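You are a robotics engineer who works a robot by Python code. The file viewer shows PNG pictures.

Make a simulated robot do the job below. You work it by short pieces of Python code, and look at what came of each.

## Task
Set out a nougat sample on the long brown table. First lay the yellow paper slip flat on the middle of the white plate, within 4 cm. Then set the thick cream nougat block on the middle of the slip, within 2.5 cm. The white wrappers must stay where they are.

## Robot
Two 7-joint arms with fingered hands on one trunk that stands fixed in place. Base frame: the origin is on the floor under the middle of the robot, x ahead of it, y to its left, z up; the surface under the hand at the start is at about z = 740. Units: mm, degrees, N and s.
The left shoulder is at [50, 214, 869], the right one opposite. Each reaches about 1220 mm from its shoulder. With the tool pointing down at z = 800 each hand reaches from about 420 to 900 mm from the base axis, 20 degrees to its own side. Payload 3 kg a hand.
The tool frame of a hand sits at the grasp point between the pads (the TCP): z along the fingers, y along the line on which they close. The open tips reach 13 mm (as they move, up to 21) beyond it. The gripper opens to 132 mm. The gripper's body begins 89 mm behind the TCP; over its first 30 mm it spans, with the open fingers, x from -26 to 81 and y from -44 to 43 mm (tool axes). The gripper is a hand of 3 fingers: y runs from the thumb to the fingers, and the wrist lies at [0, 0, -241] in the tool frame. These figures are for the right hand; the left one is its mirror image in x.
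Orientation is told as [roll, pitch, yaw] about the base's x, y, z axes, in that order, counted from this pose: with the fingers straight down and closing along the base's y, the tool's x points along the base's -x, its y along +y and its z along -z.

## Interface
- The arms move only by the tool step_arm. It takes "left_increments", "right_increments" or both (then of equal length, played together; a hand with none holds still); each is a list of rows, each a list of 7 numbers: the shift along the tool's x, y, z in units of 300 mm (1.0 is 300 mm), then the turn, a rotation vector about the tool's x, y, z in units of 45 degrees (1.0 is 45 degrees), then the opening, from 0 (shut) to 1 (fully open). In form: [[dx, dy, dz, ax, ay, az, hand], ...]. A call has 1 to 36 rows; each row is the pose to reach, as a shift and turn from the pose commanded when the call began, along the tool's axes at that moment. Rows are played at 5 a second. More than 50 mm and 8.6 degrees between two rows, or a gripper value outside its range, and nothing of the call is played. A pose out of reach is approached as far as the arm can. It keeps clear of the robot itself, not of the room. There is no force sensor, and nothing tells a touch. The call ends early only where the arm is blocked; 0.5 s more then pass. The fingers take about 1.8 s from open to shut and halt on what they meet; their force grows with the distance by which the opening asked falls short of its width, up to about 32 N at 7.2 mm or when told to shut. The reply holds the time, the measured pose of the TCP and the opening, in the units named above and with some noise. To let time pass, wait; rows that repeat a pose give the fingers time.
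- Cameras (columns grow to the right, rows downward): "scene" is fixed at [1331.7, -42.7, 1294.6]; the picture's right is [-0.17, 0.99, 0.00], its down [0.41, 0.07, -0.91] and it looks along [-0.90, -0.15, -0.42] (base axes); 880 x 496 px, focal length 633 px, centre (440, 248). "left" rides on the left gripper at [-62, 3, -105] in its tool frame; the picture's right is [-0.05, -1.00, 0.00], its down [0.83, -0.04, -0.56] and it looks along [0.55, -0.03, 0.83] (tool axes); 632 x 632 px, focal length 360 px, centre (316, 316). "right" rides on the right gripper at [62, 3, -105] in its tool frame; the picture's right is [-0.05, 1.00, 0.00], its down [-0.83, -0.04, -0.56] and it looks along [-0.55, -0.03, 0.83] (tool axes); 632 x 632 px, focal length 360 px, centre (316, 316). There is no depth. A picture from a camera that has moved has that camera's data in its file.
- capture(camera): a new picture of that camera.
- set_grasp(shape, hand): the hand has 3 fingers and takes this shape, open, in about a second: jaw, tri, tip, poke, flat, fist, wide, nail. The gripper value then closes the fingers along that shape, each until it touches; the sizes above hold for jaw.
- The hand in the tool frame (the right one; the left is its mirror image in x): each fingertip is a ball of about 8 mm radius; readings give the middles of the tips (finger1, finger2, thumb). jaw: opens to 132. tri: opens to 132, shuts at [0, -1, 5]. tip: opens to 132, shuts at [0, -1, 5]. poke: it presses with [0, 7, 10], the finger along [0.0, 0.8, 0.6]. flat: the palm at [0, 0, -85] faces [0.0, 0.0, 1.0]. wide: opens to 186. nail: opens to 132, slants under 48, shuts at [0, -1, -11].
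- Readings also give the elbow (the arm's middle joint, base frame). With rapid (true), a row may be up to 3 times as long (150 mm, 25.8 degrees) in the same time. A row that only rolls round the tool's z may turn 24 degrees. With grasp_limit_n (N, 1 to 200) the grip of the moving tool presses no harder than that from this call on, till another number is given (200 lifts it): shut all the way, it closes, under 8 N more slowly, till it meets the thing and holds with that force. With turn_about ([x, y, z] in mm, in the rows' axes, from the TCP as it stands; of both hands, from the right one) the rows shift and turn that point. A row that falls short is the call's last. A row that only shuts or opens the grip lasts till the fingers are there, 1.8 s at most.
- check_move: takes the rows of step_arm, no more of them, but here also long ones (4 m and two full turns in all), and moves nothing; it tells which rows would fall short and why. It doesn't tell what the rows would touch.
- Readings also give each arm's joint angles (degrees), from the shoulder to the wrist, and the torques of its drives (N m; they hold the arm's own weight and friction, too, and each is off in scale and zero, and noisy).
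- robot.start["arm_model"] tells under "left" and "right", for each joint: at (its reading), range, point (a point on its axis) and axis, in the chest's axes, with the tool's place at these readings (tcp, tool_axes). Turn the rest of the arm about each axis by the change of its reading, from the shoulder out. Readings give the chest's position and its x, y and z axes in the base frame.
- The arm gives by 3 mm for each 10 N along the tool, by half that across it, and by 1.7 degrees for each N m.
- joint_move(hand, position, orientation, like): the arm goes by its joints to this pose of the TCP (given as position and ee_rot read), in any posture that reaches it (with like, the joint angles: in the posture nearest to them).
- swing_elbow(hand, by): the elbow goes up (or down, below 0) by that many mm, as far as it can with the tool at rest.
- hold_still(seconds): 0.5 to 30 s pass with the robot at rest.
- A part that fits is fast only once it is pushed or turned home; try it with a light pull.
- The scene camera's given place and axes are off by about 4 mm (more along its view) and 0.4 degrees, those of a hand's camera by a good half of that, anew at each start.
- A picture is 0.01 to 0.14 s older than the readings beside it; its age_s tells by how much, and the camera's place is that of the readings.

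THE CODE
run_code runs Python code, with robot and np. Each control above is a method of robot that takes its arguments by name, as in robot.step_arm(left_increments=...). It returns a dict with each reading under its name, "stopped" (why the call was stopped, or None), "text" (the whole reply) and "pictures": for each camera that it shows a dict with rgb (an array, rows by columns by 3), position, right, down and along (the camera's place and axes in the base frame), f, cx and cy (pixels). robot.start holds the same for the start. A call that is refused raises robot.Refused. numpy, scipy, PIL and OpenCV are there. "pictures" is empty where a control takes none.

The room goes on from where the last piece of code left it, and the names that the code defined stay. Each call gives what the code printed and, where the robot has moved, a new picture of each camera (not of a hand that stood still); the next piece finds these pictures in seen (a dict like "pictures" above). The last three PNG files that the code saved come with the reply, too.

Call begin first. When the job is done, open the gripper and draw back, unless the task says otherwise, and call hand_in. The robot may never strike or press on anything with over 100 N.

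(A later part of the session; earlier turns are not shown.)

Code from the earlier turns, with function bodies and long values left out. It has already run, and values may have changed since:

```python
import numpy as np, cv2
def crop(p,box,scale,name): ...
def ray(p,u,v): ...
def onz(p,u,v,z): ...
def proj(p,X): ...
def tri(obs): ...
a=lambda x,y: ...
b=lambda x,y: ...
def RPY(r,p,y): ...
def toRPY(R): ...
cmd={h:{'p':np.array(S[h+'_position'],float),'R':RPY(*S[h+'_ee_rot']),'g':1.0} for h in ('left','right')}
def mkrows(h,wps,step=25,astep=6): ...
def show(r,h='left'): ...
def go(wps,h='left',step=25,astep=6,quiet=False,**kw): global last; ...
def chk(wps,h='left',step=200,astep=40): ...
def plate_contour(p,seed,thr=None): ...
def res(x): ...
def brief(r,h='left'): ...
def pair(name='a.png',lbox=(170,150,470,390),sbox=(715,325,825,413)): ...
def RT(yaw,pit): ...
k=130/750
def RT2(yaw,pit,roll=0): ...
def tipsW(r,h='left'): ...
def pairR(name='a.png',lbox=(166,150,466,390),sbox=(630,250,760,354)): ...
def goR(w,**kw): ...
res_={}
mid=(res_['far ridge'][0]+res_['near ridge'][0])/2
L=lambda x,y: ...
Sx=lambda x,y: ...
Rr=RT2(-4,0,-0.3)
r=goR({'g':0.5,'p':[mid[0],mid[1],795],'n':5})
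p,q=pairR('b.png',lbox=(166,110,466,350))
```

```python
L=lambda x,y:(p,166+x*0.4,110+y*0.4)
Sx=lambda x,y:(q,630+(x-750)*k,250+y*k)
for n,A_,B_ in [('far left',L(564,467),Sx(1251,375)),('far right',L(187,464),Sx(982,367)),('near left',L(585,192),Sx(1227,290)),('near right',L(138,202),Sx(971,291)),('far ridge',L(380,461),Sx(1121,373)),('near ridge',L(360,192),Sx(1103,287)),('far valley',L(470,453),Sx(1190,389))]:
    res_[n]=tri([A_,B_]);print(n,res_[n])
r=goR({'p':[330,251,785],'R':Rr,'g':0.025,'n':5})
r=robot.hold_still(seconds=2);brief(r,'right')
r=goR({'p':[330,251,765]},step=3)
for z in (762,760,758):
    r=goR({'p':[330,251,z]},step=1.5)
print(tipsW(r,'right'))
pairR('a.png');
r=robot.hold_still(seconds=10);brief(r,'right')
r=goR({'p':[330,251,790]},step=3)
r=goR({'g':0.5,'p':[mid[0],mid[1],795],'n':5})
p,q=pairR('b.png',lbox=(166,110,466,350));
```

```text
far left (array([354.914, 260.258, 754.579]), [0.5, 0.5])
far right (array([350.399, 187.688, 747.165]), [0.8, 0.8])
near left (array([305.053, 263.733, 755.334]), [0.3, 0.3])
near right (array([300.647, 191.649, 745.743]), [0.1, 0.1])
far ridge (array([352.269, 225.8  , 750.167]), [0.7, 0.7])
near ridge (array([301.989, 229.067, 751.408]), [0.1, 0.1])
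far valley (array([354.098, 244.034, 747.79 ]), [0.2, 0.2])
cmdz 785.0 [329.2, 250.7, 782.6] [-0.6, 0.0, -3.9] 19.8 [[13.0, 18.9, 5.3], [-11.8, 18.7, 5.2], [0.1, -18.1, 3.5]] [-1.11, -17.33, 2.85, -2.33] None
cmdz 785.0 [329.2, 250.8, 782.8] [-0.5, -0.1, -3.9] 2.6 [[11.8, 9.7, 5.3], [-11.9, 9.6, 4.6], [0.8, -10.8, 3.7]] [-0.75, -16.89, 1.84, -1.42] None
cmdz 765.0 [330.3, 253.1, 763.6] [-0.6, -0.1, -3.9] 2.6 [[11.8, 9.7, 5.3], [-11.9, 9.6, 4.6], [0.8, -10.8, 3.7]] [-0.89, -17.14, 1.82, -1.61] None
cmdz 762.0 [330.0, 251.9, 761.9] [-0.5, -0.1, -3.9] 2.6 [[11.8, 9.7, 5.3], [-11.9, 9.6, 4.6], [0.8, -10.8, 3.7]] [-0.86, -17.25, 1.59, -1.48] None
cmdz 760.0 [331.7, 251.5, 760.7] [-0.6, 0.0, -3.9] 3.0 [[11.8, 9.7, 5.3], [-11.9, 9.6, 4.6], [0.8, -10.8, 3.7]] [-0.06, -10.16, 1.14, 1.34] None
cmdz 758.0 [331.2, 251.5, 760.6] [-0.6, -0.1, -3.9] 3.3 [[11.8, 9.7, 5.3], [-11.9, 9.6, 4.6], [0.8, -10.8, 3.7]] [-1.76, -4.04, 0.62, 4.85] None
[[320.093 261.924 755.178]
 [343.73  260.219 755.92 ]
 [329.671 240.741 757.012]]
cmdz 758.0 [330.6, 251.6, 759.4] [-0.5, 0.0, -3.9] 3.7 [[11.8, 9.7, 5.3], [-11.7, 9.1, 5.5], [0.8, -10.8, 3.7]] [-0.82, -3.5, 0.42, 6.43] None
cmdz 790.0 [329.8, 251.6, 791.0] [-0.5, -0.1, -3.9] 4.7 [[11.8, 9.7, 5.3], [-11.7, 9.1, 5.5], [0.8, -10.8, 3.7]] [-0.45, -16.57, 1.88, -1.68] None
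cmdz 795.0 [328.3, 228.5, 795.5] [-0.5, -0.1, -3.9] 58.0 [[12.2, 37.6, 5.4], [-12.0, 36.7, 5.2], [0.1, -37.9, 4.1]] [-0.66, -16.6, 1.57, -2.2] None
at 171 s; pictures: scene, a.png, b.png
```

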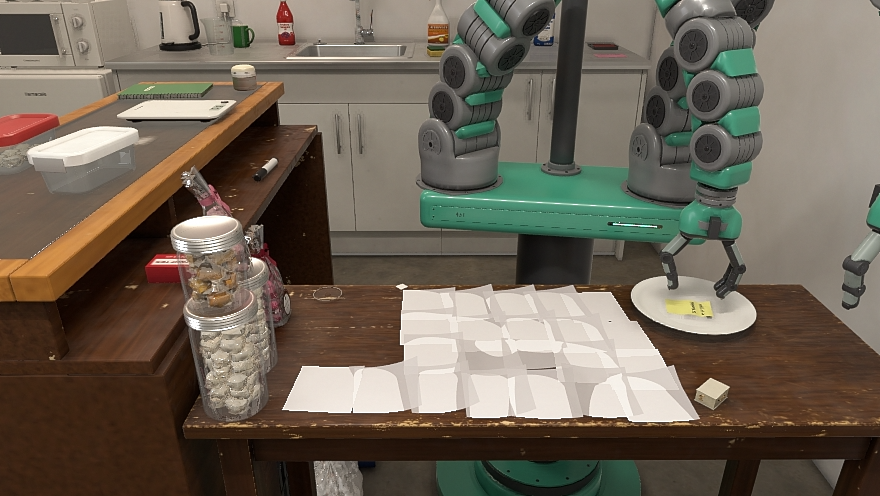

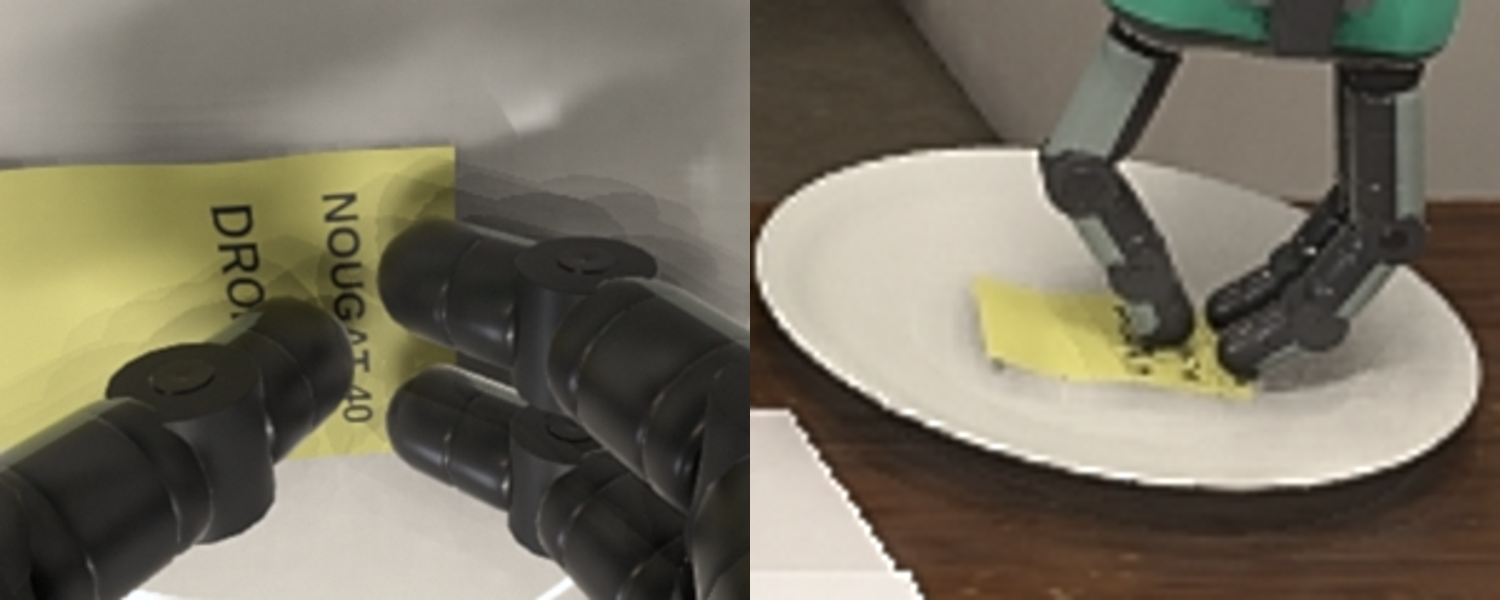

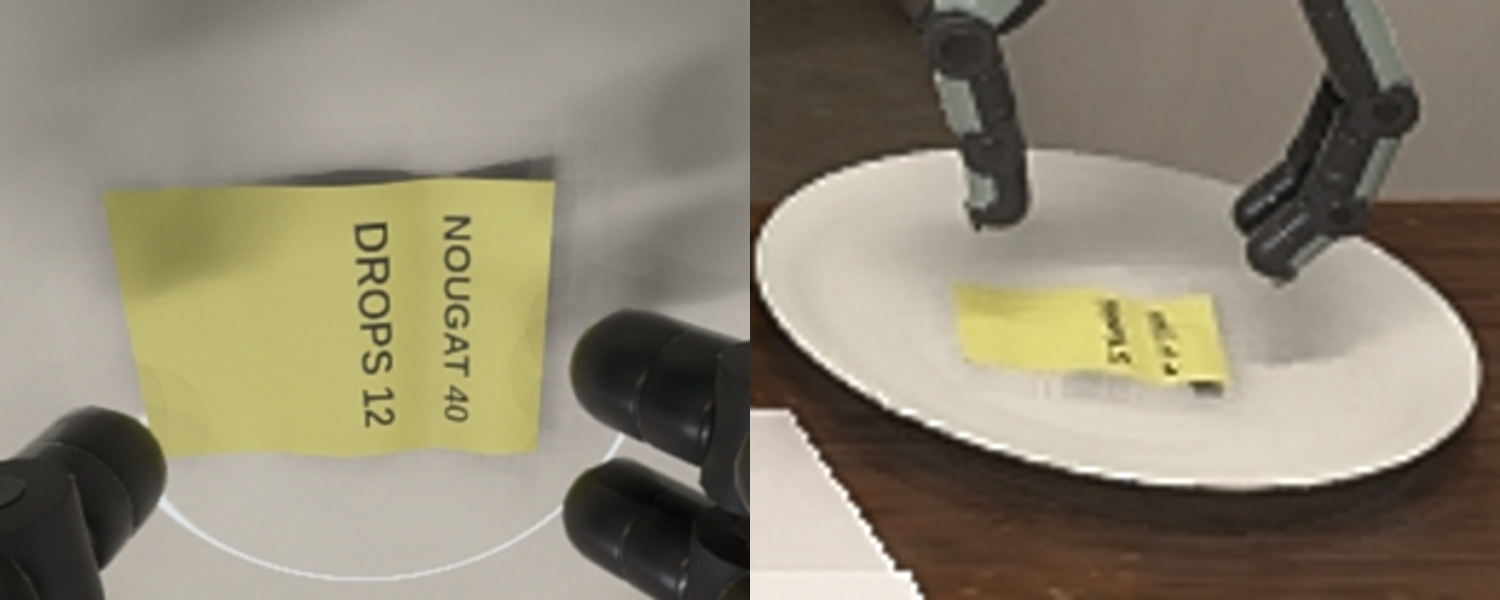

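```python
L=lambda x,y:(p,166+x*0.4,110+y*0.4)
Sx=lambda x,y:(q,630+(x-750)*k,250+y*k)
for n,A_,B_ in [('far left',L(537,453),Sx(1229,382)),('far right',L(152,458),Sx(964,361)),('near left',L(555,181),Sx(1210,295)),('near right',L(103,191),Sx(953,283)),('far ridge',L(350,456),Sx(1103,371)),('far valley',L(430,448),Sx(1160,385))]:
    res_[n]=tri([A_,B_]);print(n,res_[n])
C=np.mean([res_[n][0] for n in ('far left','far right','near left','near right')],0);print(C)
def press(s,t,g,hold=3,z=758.5,yaw=-3.5,roll=-0.3):
    a=np.radians(yaw);ex=np.array([np.cos(a),np.sin(a)]);ey=np.array([-np.sin(a),np.cos(a)])
    xy=C[:2]+s*ey+t*ex
    newg=abs(cmd['right']['g']-g)>1e-6
    go({'p':[*xy,776],'R':RT2(yaw,0,roll),'g':g,'n':4},h='right',quiet=True,step=8)
    if newg: robot.hold_still(seconds=2)
    go([{'p':[*xy,764],'step':4},{'p':[*xy,z],'step':1.2}],h='right',quiet=True)
    r=robot.hold_still(seconds=hold);brief(r,'right')
    go([{'p':[*xy,763],'step':1.2},{'p':[*xy,776],'step':4}],h='right',quiet=True)
def lookR(name='b.png'):
    go({'g':0.55,'p':[mid[0],mid[1],795],'R':RT2(-4,0,0),'n':8},h='right',quiet=True)
    return pairR(name,lbox=(166,110,466,350))
press(9,0,0.025)     # thumb on the ridge, fingers on the valley
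p,q=lookR('a.png')
press(27,11,0.025)
press(27,-11,0.025)
p,q=lookR('b.png')
```

```text
far left (array([355.15 , 255.494, 751.916]), [1.3, 1.3])
far right (array([350.066, 182.263, 748.531]), [0.6, 0.6])
near left (array([305.543, 259.588, 753.49 ]), [0.8, 0.8])
near right (array([300.029, 186.71 , 747.459]), [0.7, 0.7])
far ridge (array([352.753, 220.718, 750.578]), [0.8, 0.8])
far valley (array([354.1  , 236.357, 748.311]), [0.5, 0.5])
[327.697 221.014 750.349]
cmdz 758.5 [328.5, 231.3, 762.3] [-0.3, 0.1, -3.5] 3.7 [[12.9, 10.5, 5.4], [-12.0, 8.6, 4.1], [-0.6, -11.1, 4.3]] [-0.45, -3.75, 0.18, 6.48] None
cmdz 758.5 [341.1, 248.1, 759.7] [-0.3, 0.2, -3.6] 4.2 [[11.8, 9.5, 5.4], [-12.0, 9.2, 5.2], [-0.2, -10.8, 4.0]] [-0.68, -4.86, 0.57, 6.38] None
cmdz 758.5 [318.7, 249.8, 761.6] [-0.4, 0.0, -3.7] 3.0 [[11.6, 9.7, 4.9], [-12.4, 9.7, 4.8], [0.2, -10.2, 4.1]] [-0.87, -5.53, 0.79, 3.51] None
at 204 s; pictures: scene, right, a.png, b.png
```

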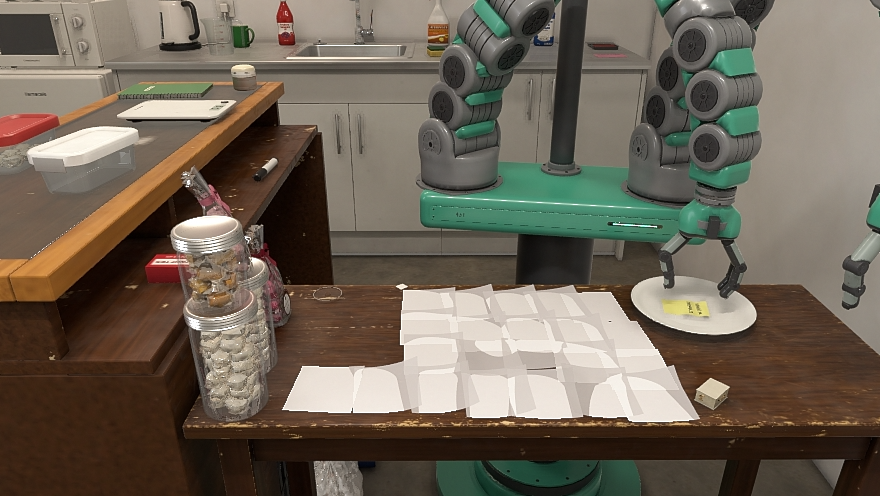

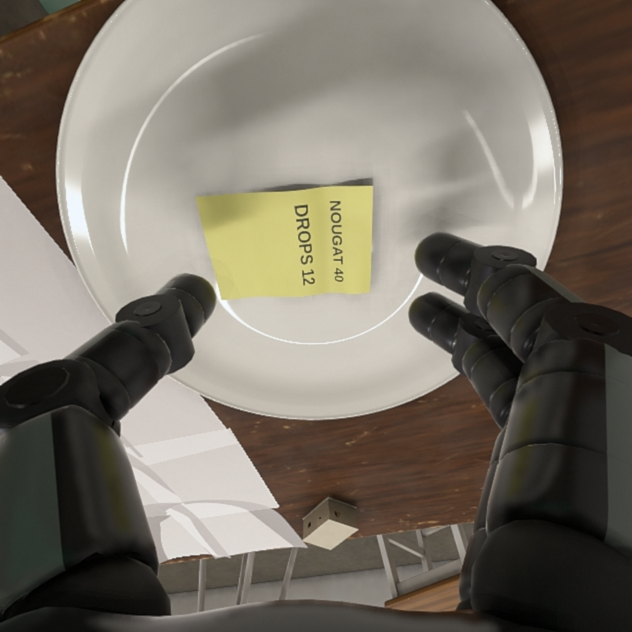

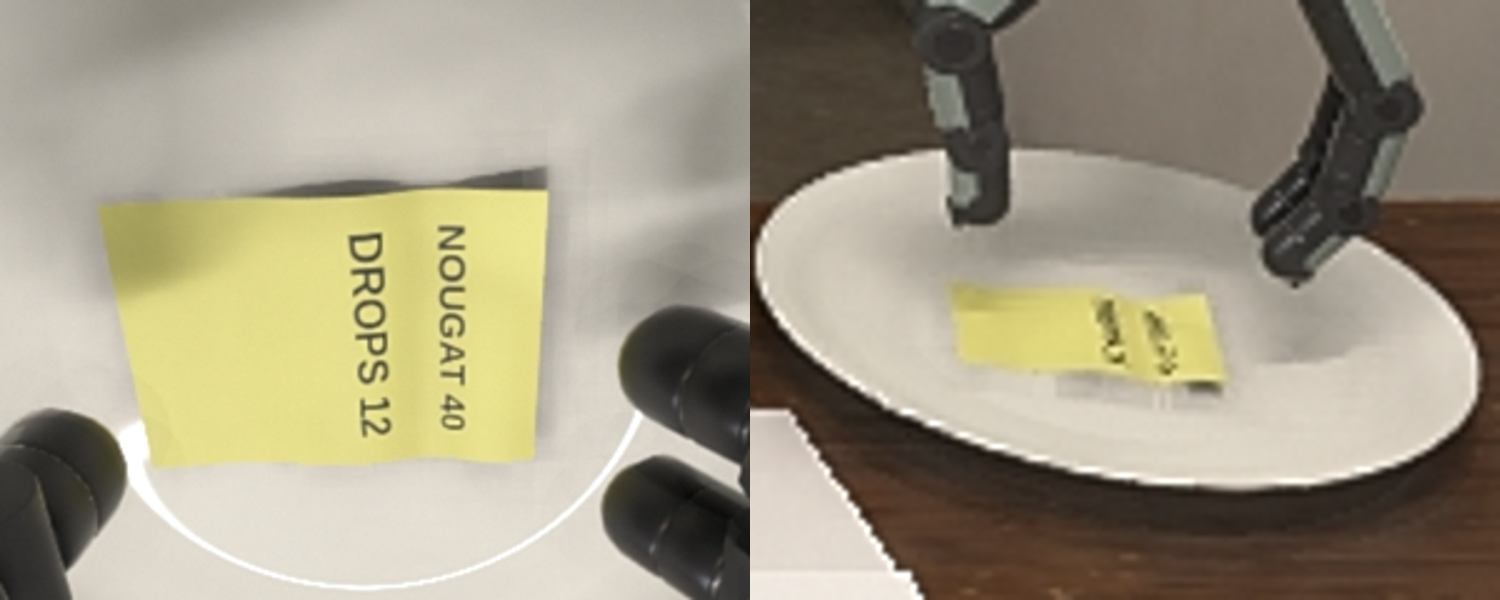

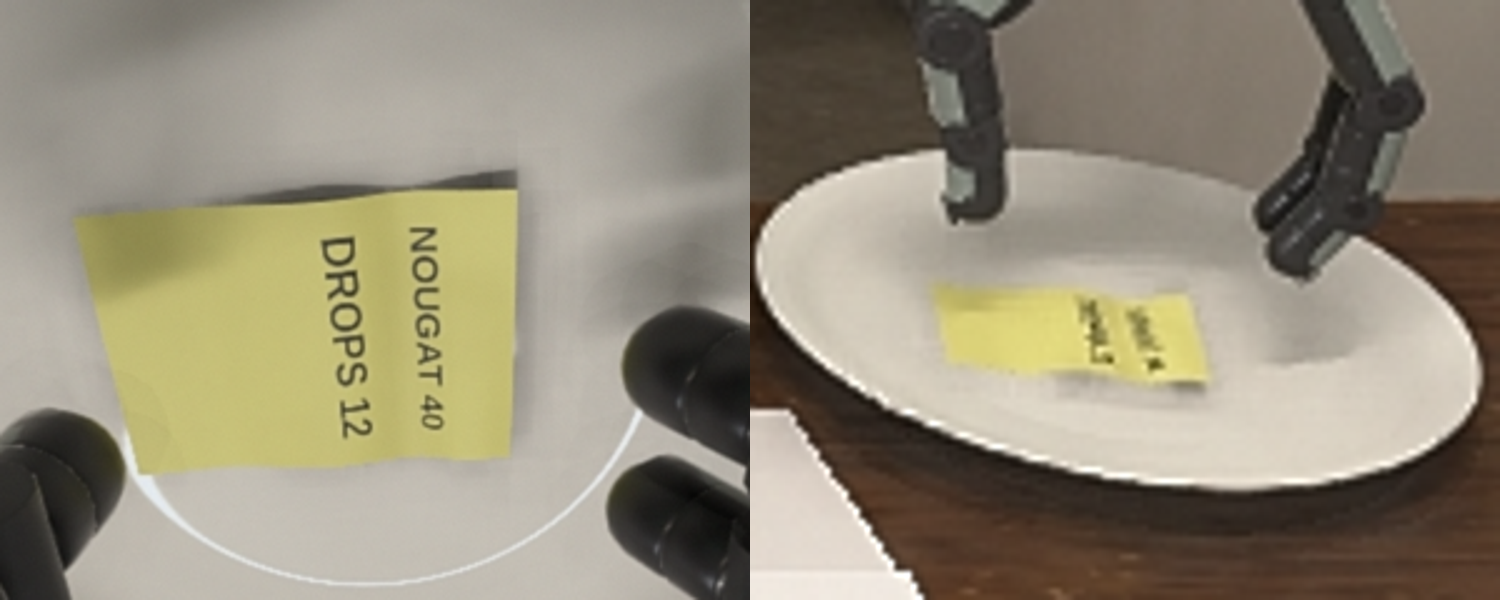

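```python
def slipcorners(p,z=749):
    a=p['rgb'].astype(int)
    m=((a[...,0]-a[...,2]>45)&(a[...,1]-a[...,2]>45)&(a[...,1]>110)&(abs(a[...,0]-a[...,1])<25)).astype(np.uint8)
    m=cv2.morphologyEx(m,cv2.MORPH_CLOSE,np.ones((5,5),np.uint8))
    c=max(cv2.findContours(m,cv2.RETR_EXTERNAL,cv2.CHAIN_APPROX_NONE)[0],key=cv2.contourArea)[:,0,:]+0.5
    P=np.array([onz(p,u,v,z)[:2] for u,v in c],np.float32)
    return cv2.minAreaRect(P)
rect=slipcorners(p);print(rect)
C=np.array([*rect[0],749.])
yaw=-4.5;a_=np.radians(yaw);ey=np.array([-np.sin(a_),np.cos(a_)])
xy=C[:2]+24.5*ey;sh=np.array([329,227.5])-C[:2]
r=goR({'p':[*xy,776],'R':RT2(yaw,0,-0.3),'g':0.025,'n':5},step=8)
robot.hold_still(seconds=2.5)
r=goR([{'p':[*xy,764],'step':4},{'p':[*xy,760.5],'step':1}])
r=goR({'p':[*(xy+sh),760.5]},step=1.5)
pairR('a.png')
r=goR({'p':[*(xy+sh),758.5]},step=1)
r=robot.hold_still(seconds=5);brief(r,'right')
r=goR([{'p':[*(xy+sh),763],'step':1},{'p':[*(xy+sh),785],'step':4}])
p,q=lookR('b.png');print(slipcorners(p))
```

```text
((327.4309387207031, 215.46469116210938), (73.65685272216797, 51.299102783203125), 86.69111633300781)
cmdz 776.0 [330.7, 240.2, 775.8] [-0.5, 0.1, -4.4] 10.2 [[11.6, 14.8, 5.9], [-11.9, 14.6, 6.2], [0.1, -14.3, 3.9]] [-1.14, -16.57, 1.44, -1.94] None
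cmdz 760.5 [329.4, 240.9, 761.2] [-0.5, 0.1, -4.4] 2.8 [[11.6, 10.1, 5.5], [-11.8, 10.5, 4.8], [0.6, -10.5, 3.8]] [-0.44, -13.65, 1.14, -0.12] None
cmdz 760.5 [330.5, 250.9, 761.9] [-0.4, 0.0, -4.4] 2.8 [[12.1, 9.3, 5.4], [-11.8, 10.5, 4.8], [0.6, -10.5, 3.8]] [-0.05, -10.68, 1.19, 2.81] None
cmdz 758.5 [330.8, 251.3, 760.0] [-0.4, 0.1, -4.4] 4.7 [[11.6, 10.0, 5.4], [-11.8, 8.7, 5.1], [0.6, -10.5, 3.8]] [-0.47, -6.09, 0.18, 4.0] None
cmdz 758.5 [331.0, 251.4, 760.1] [-0.4, 0.0, -4.4] 3.4 [[11.6, 10.0, 5.4], [-11.8, 10.0, 4.9], [0.6, -10.5, 3.8]] [-0.52, -4.25, 0.68, 5.22] None
cmdz 785.0 [331.5, 251.9, 784.7] [-0.5, 0.1, -4.5] 3.6 [[11.6, 10.0, 5.4], [-11.9, 9.0, 5.4], [0.6, -10.5, 3.8]] [-0.31, -16.85, 1.68, -1.7] None
((329.7255859375, 225.51431274414062), (73.9313735961914, 51.62477111816406), 85.74807739257812)
at 222 s; pictures: scene, a.png, b.png
```

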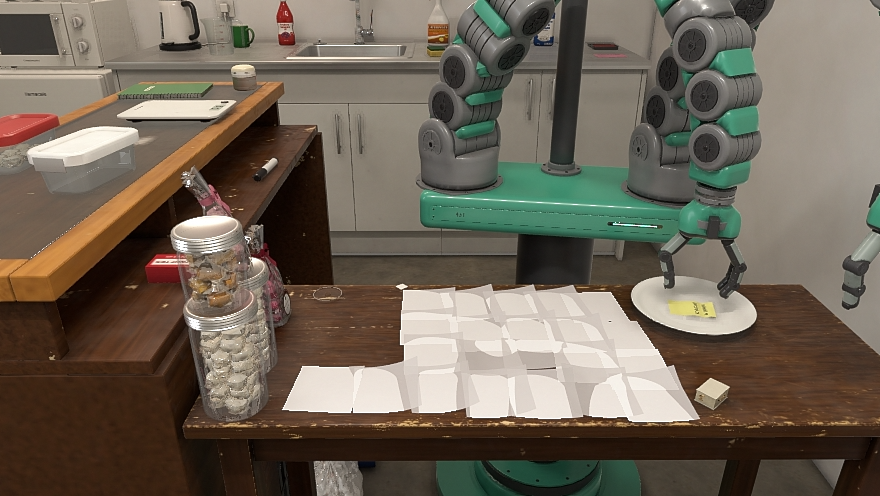

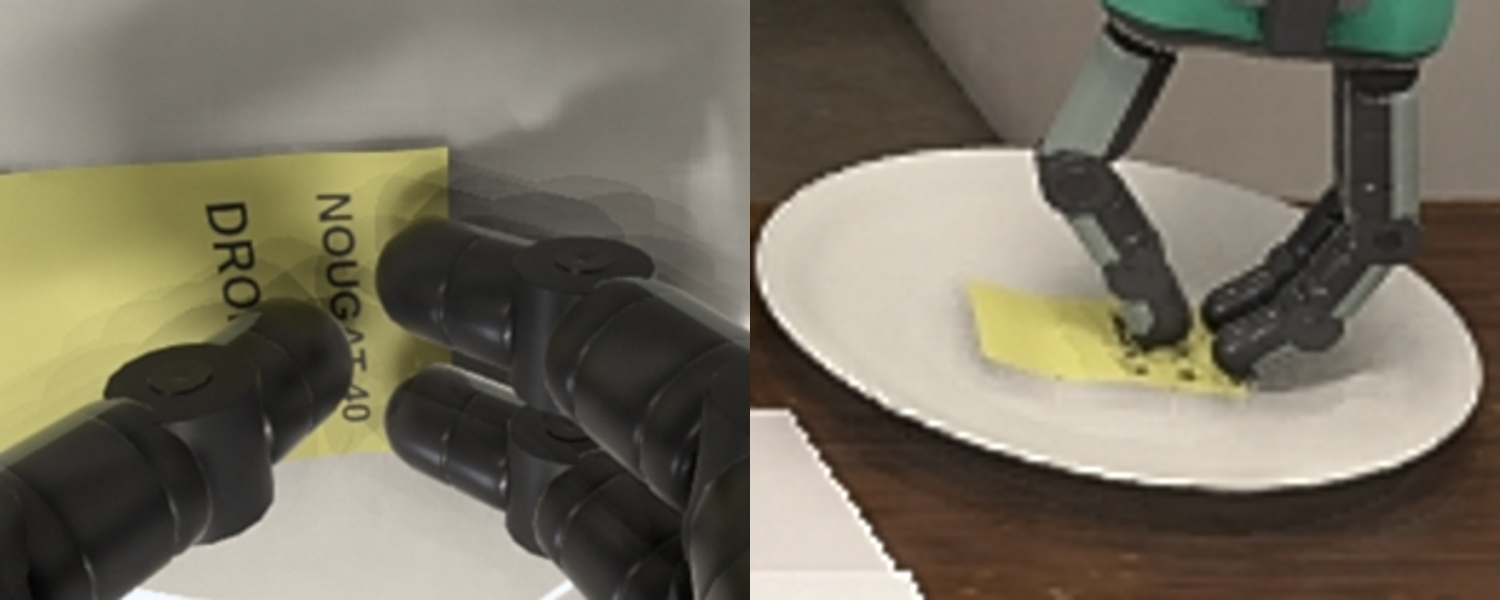

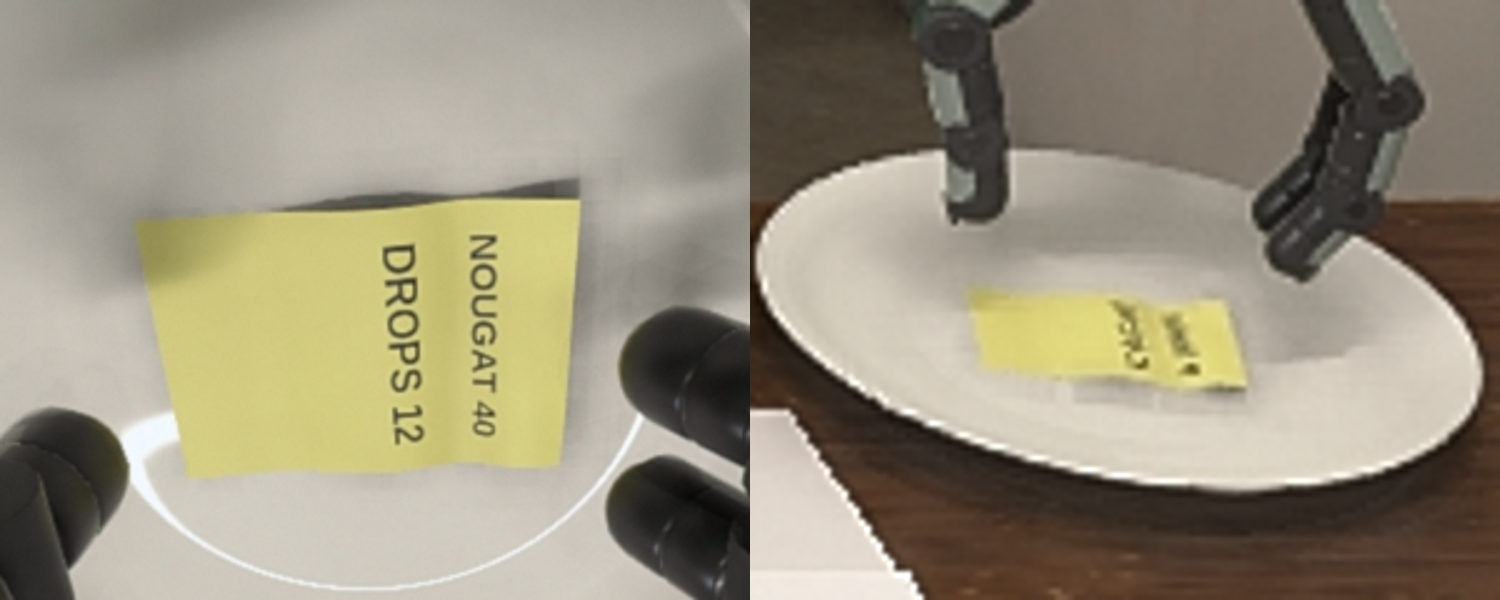

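```python
C=np.array([*slipcorners(p)[0],749.])
press(-24,0,0.025,hold=4,yaw=-4.3,roll=-1.5)
p,q=lookR('a.png');print(slipcorners(p))
C=np.array([*slipcorners(p)[0],749.])
press(-3,0,0.025,hold=4,yaw=-4.3,roll=-1.0)
p,q=lookR('b.png');print(slipcorners(p))
```

```text
cmdz 758.5 [327.6, 201.5, 760.9] [-1.5, 0.1, -4.5] 3.2 [[11.8, 10.3, 5.7], [-11.0, 9.7, 5.1], [-0.2, -10.1, 4.0]] [-0.48, -6.31, 0.83, 3.47] None
((329.5382995605469, 230.09254455566406), (74.28346252441406, 51.718929290771484), 85.97297668457031)
cmdz 758.5 [329.9, 228.8, 760.2] [-0.8, 0.0, -4.2] 4.2 [[12.9, 10.3, 4.8], [-11.8, 9.8, 4.9], [-0.2, -11.0, 4.0]] [-1.17, -3.57, 0.17, 7.12] None
((330.27838134765625, 227.78578186035156), (73.62763977050781, 51.22047424316406), 85.6635971069336)
at 248 s; pictures: scene, a.png, b.png
```

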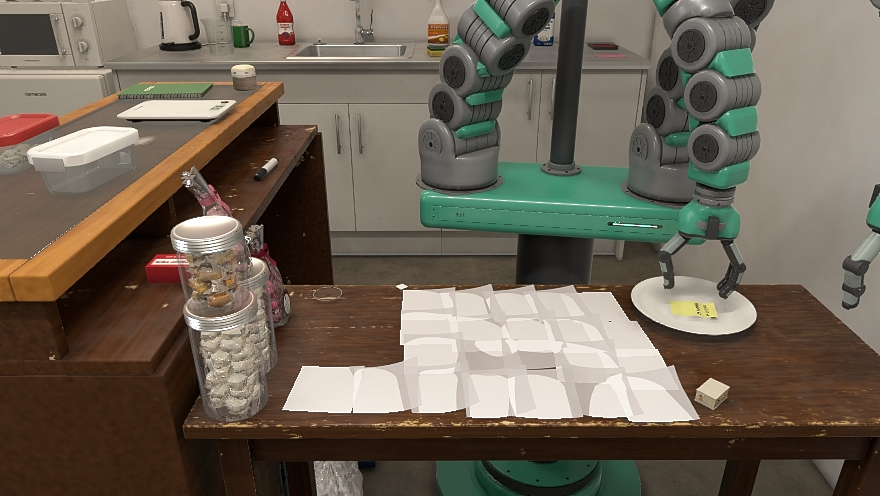

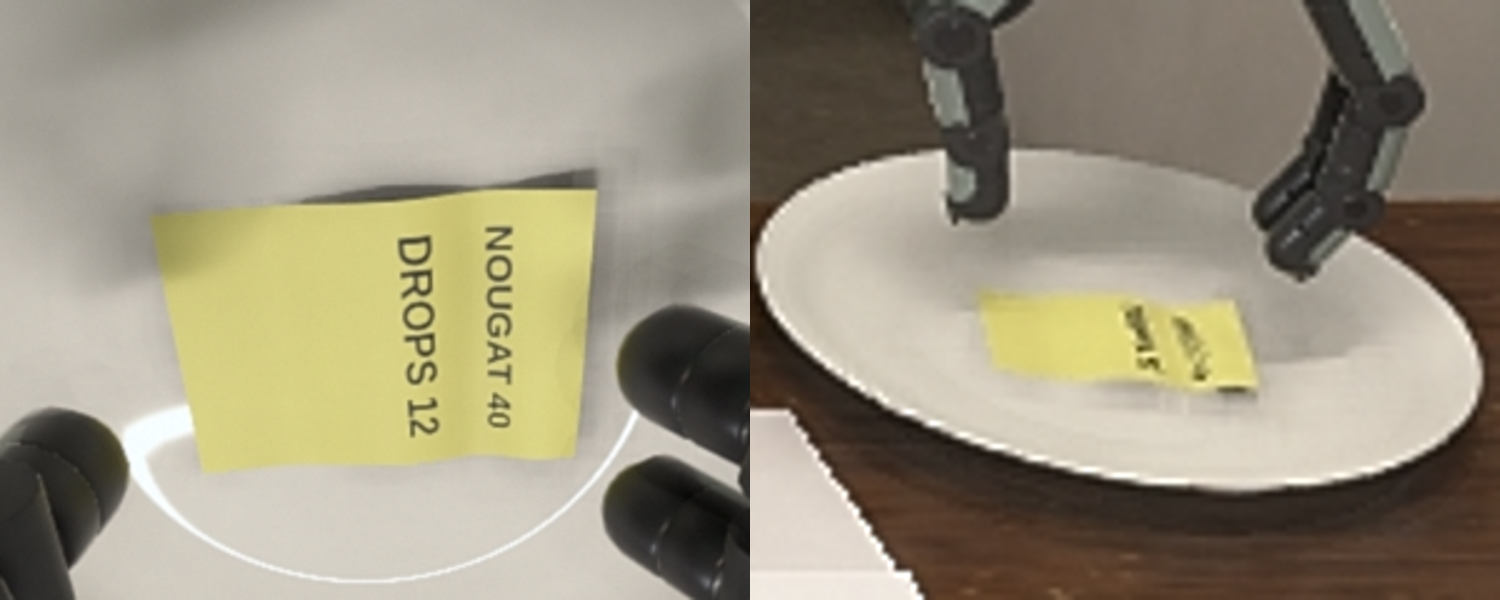

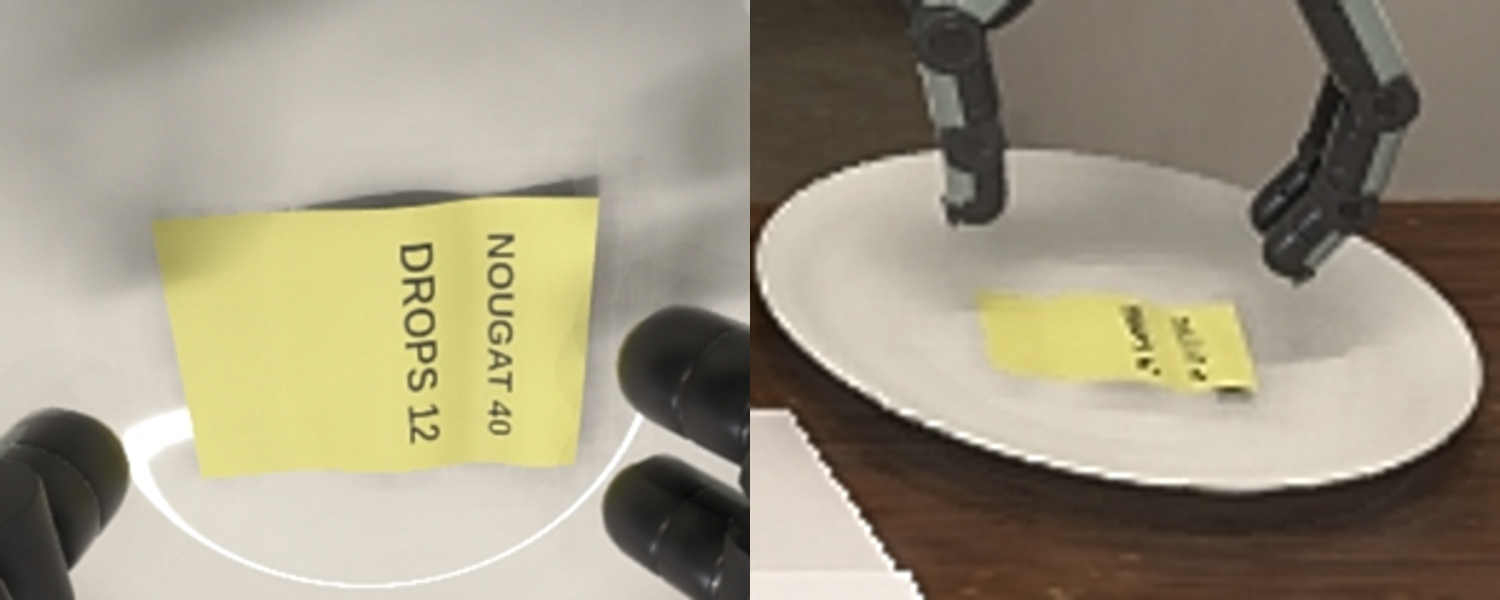

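```python
r=goR({'p':[335,225,840]},step=15)
r=robot.set_grasp(shape='jaw',hand='right');cmd['right']['g']=1.0
Rb=RT2(-39,0,0)
print(chk([{'p':[567,209.6,840],'R':Rb},{'p':[567,209.6,756]},{'p':[567,209.6,820]},{'p':[330,228,820],'R':RT2(-94.3,0,0)},{'p':[330,228,762]}],h='right',step=40,astep=10))
r=go([{'p':[567,209.6,840],'R':Rb,'g':0.4},{'p':[567,209.6,805]}],h='right',step=15)
p,q=pairR('a.png',lbox=(166,110,466,350),sbox=(650,320,780,424))
```

```text
cmdz 840.0 [334.8, 225.6, 840.3] [0.1, 0.2, -3.8] 72.8 [[12.6, 44.5, 5.7], [-12.3, 43.6, 6.0], [-0.3, -45.0, 3.7]] [-0.46, -15.61, 1.64, -1.77] None
every row is in reach
right fingertips at the last pose, as now bent (base frame): [[404.0, 235.0, 756.0], [402.0, 211.0, 756.0], [255.0, 234.0, 757.0]]
t 254.9 stopped None pos [568.0, 209.6, 804.6] rot [-0.1, 0.2, -39.0] w 52.0
  cmd [567.  209.6 805. ] [  0.   0. -39.] 0.4 tips [[12.2, 34.2, 5.0], [-12.1, 34.3, 4.9], [-0.3, -35.3, 3.6]]
  q [-23.7, 17.6, -12.8, 15.4, 17.1, 21.4, -14.2] tau [-0.89, -19.12, 2.54, -3.97, 0.08, 0.0, 0.05] elbow [405.0, 86.7, 1232.8]
at 255 s; pictures: scene, right, a.png
```

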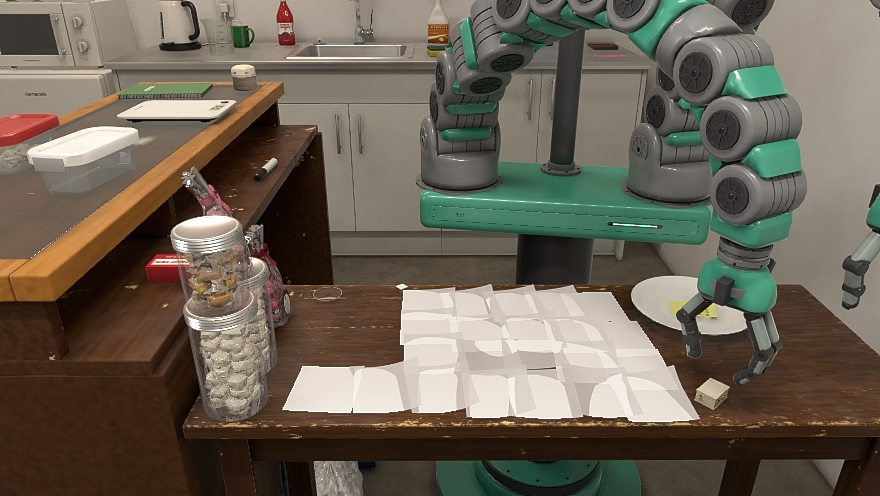

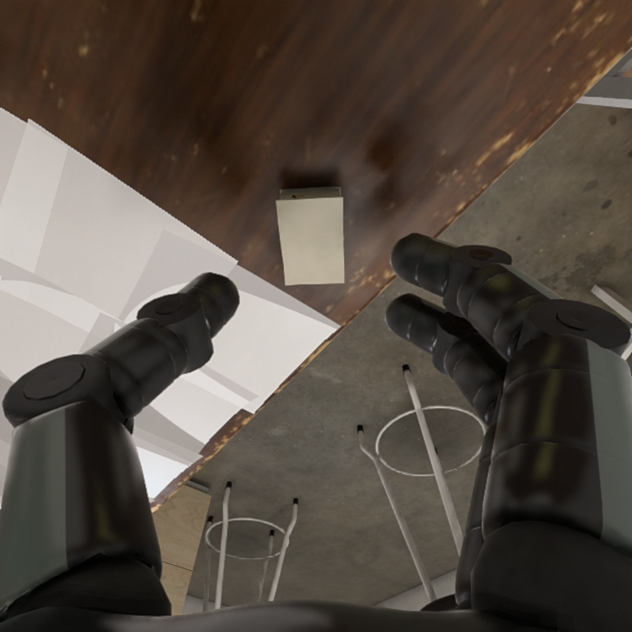

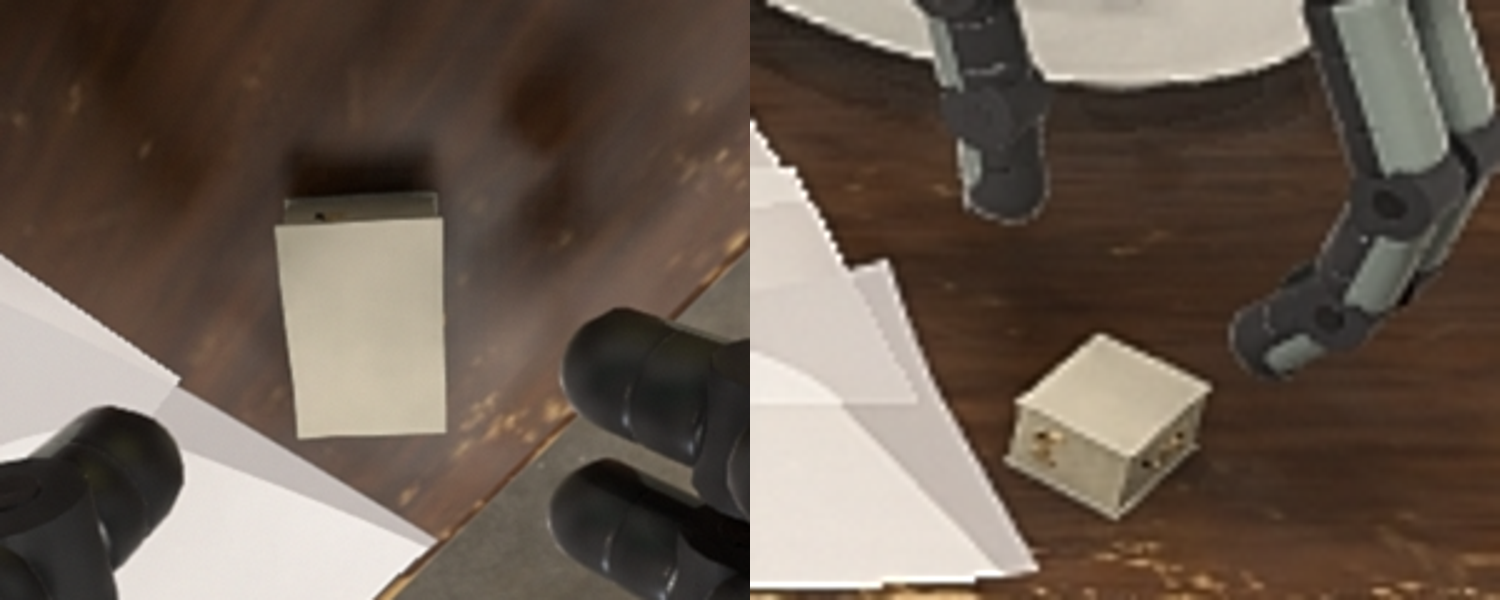

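```python
L=lambda x,y:(p,166+x*0.4,110+y*0.4)
Sx=lambda x,y:(q,650+(x-750)*k,320+y*k)
B=[]
for A_,B_,C_ in [(L(275,227),Sx(1101,334),b(529,328)),(L(443,218),Sx(1214,386),b(442,258)),(L(445,432),Sx(1130,455),b(545,111)),(L(298,438),Sx(1015,402),b(637,190))]:
    X=tri([A_,B_,C_]);B.append(X[0]);print(X,onz(*A_,756.5))
print(np.mean(B,0))
print('wrapper edge',onz(*L(180,384),741),onz(*L(435,542),741),onz(*L(0,255),741))
r=goR({'p':[567,209.6,778],'g':0.34},step=6)
robot.hold_still(seconds=1)
r=goR({'p':[567,209.6,762]},step=4);print(tipsW(r,'right'))
pairR('a.png',sbox=(650,320,780,424));
```

```text
(array([543.182, 210.615, 757.815]), [1.3, 0.6, 1.1]) [543.555 208.902 756.5  ]
(array([560.918, 232.56 , 758.029]), [1.0, 0.5, 0.9]) [561.581 231.392 756.5  ]
(array([592.422, 207.325, 758.548]), [1.2, 0.5, 1.5]) [593.773 205.451 756.5  ]
(array([574.611, 185.042, 757.849]), [1.4, 0.6, 1.4]) [575.557 182.986 756.5  ]
[567.783 208.886 758.061]
wrapper edge [555.297 166.759 741.   ] [621.756 180.733 741.   ] [514.189 161.408 741.   ]
cmdz 778.0 [567.9, 209.0, 778.5] [-0.2, 0.2, -39.0] 45.9 [[12.3, 30.7, 5.4], [-11.5, 31.3, 4.8], [0.2, -31.7, 4.0]] [-1.28, -19.69, 2.69, -3.81] None
cmdz 762.0 [567.6, 211.6, 762.8] [-0.1, 0.2, -39.0] 45.7 [[12.3, 30.7, 5.4], [-11.5, 31.3, 4.8], [0.2, -31.7, 4.0]] [-0.9, -20.15, 2.29, -3.13] None
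[[577.341 243.204 757.389]
 [596.216 228.692 757.905]
 [547.48  187.094 758.856]]
at 258 s; pictures: scene, right, a.png
```

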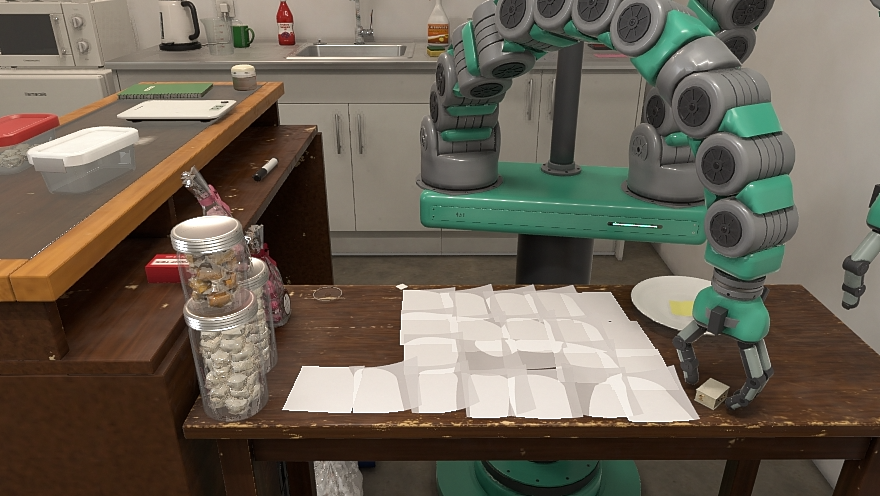

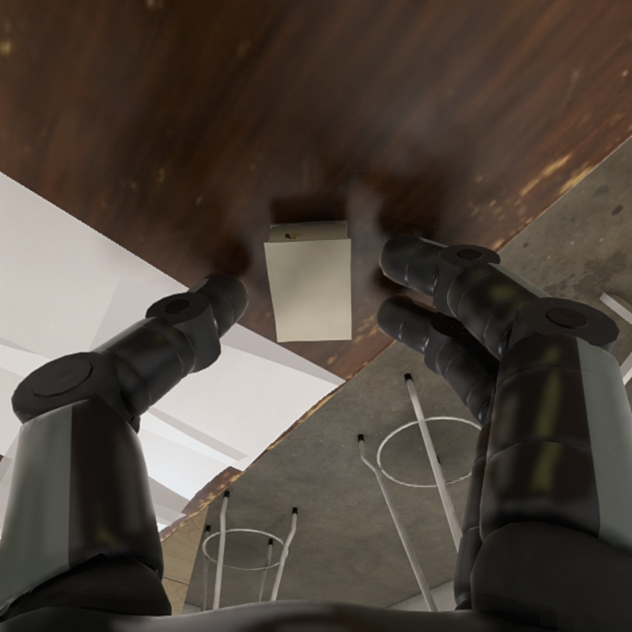

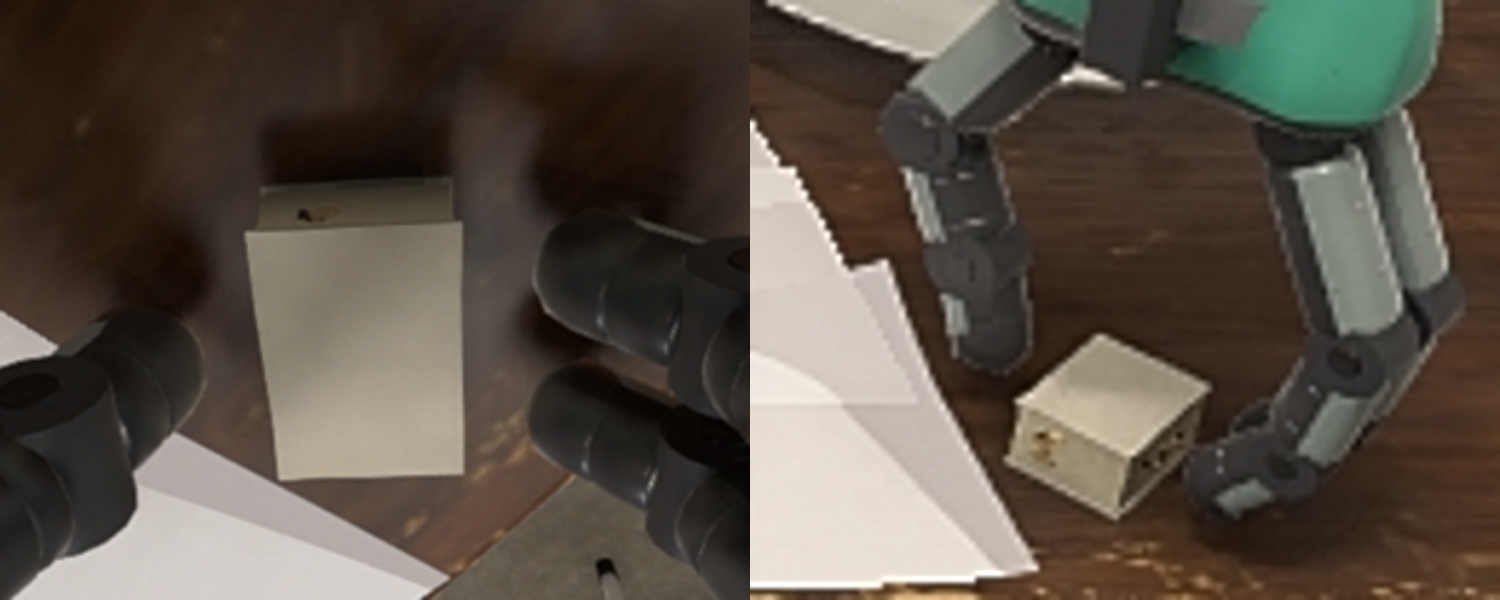

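```python
r=goR({'p':[568,208.8,756]},step=2);print(tipsW(r,'right'))
r=goR({'g':0.0,'n':6},grasp_limit_n=6)
for i in range(4):
    r=robot.hold_still(seconds=0.8);brief(r,'right')
zg=r['right_position'][2]
pairR('a.png',sbox=(650,320,780,424));
r=goR({'p':[568,208.8,790]},step=5)
p,q=pairR('b.png',sbox=(650,320,780,424));
```

```text
cmdz 756.0 [569.7, 208.8, 757.6] [-0.1, 0.3, -39.1] 45.7 [[12.3, 30.7, 5.4], [-11.5, 31.3, 4.8], [0.2, -31.7, 4.0]] [-1.22, -20.64, 1.81, -3.4] None
[[579.488 240.392 752.211]
 [598.34  225.847 752.685]
 [549.532 184.333 753.656]]
cmdz 756.0 [569.6, 208.9, 757.6] [-0.1, 0.1, -38.9] 26.0 [[12.4, 21.0, 4.7], [-11.7, 21.3, 4.2], [-0.4, -21.2, 4.0]] [-0.45, -20.0, 2.03, -3.11] None
cmdz 756.0 [569.6, 208.9, 757.6] [-0.1, 0.1, -38.9] 26.1 [[12.4, 21.0, 4.7], [-11.7, 21.3, 4.2], [-0.4, -21.2, 4.0]] [-0.3, -19.96, 2.28, -2.78] None
cmdz 756.0 [569.6, 208.9, 757.6] [-0.1, 0.1, -38.9] 26.1 [[12.4, 21.0, 4.7], [-11.7, 21.3, 4.2], [-0.4, -21.2, 4.0]] [-0.35, -20.68, 2.05, -2.81] None
cmdz 756.0 [569.6, 208.9, 757.6] [-0.1, 0.1, -38.9] 26.1 [[12.4, 21.0, 4.7], [-11.7, 21.3, 4.2], [-0.4, -21.2, 4.0]] [-0.84, -20.6, 1.89, -3.01] None
cmdz 756.0 [569.6, 208.9, 757.6] [-0.1, 0.1, -38.9] 26.1 [[12.4, 21.0, 4.7], [-11.7, 21.3, 4.2], [-0.4, -21.2, 4.0]] [-0.66, -20.63, 2.07, -2.85] None
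cmdz 790.0 [567.3, 210.2, 788.3] [-0.1, 0.1, -38.9] 26.1 [[12.4, 21.0, 4.7], [-11.7, 21.3, 4.2], [-0.4, -21.2, 4.0]] [-0.58, -20.78, 2.62, -3.47] None
at 267 s; pictures: scene, right, a.png, b.png
```

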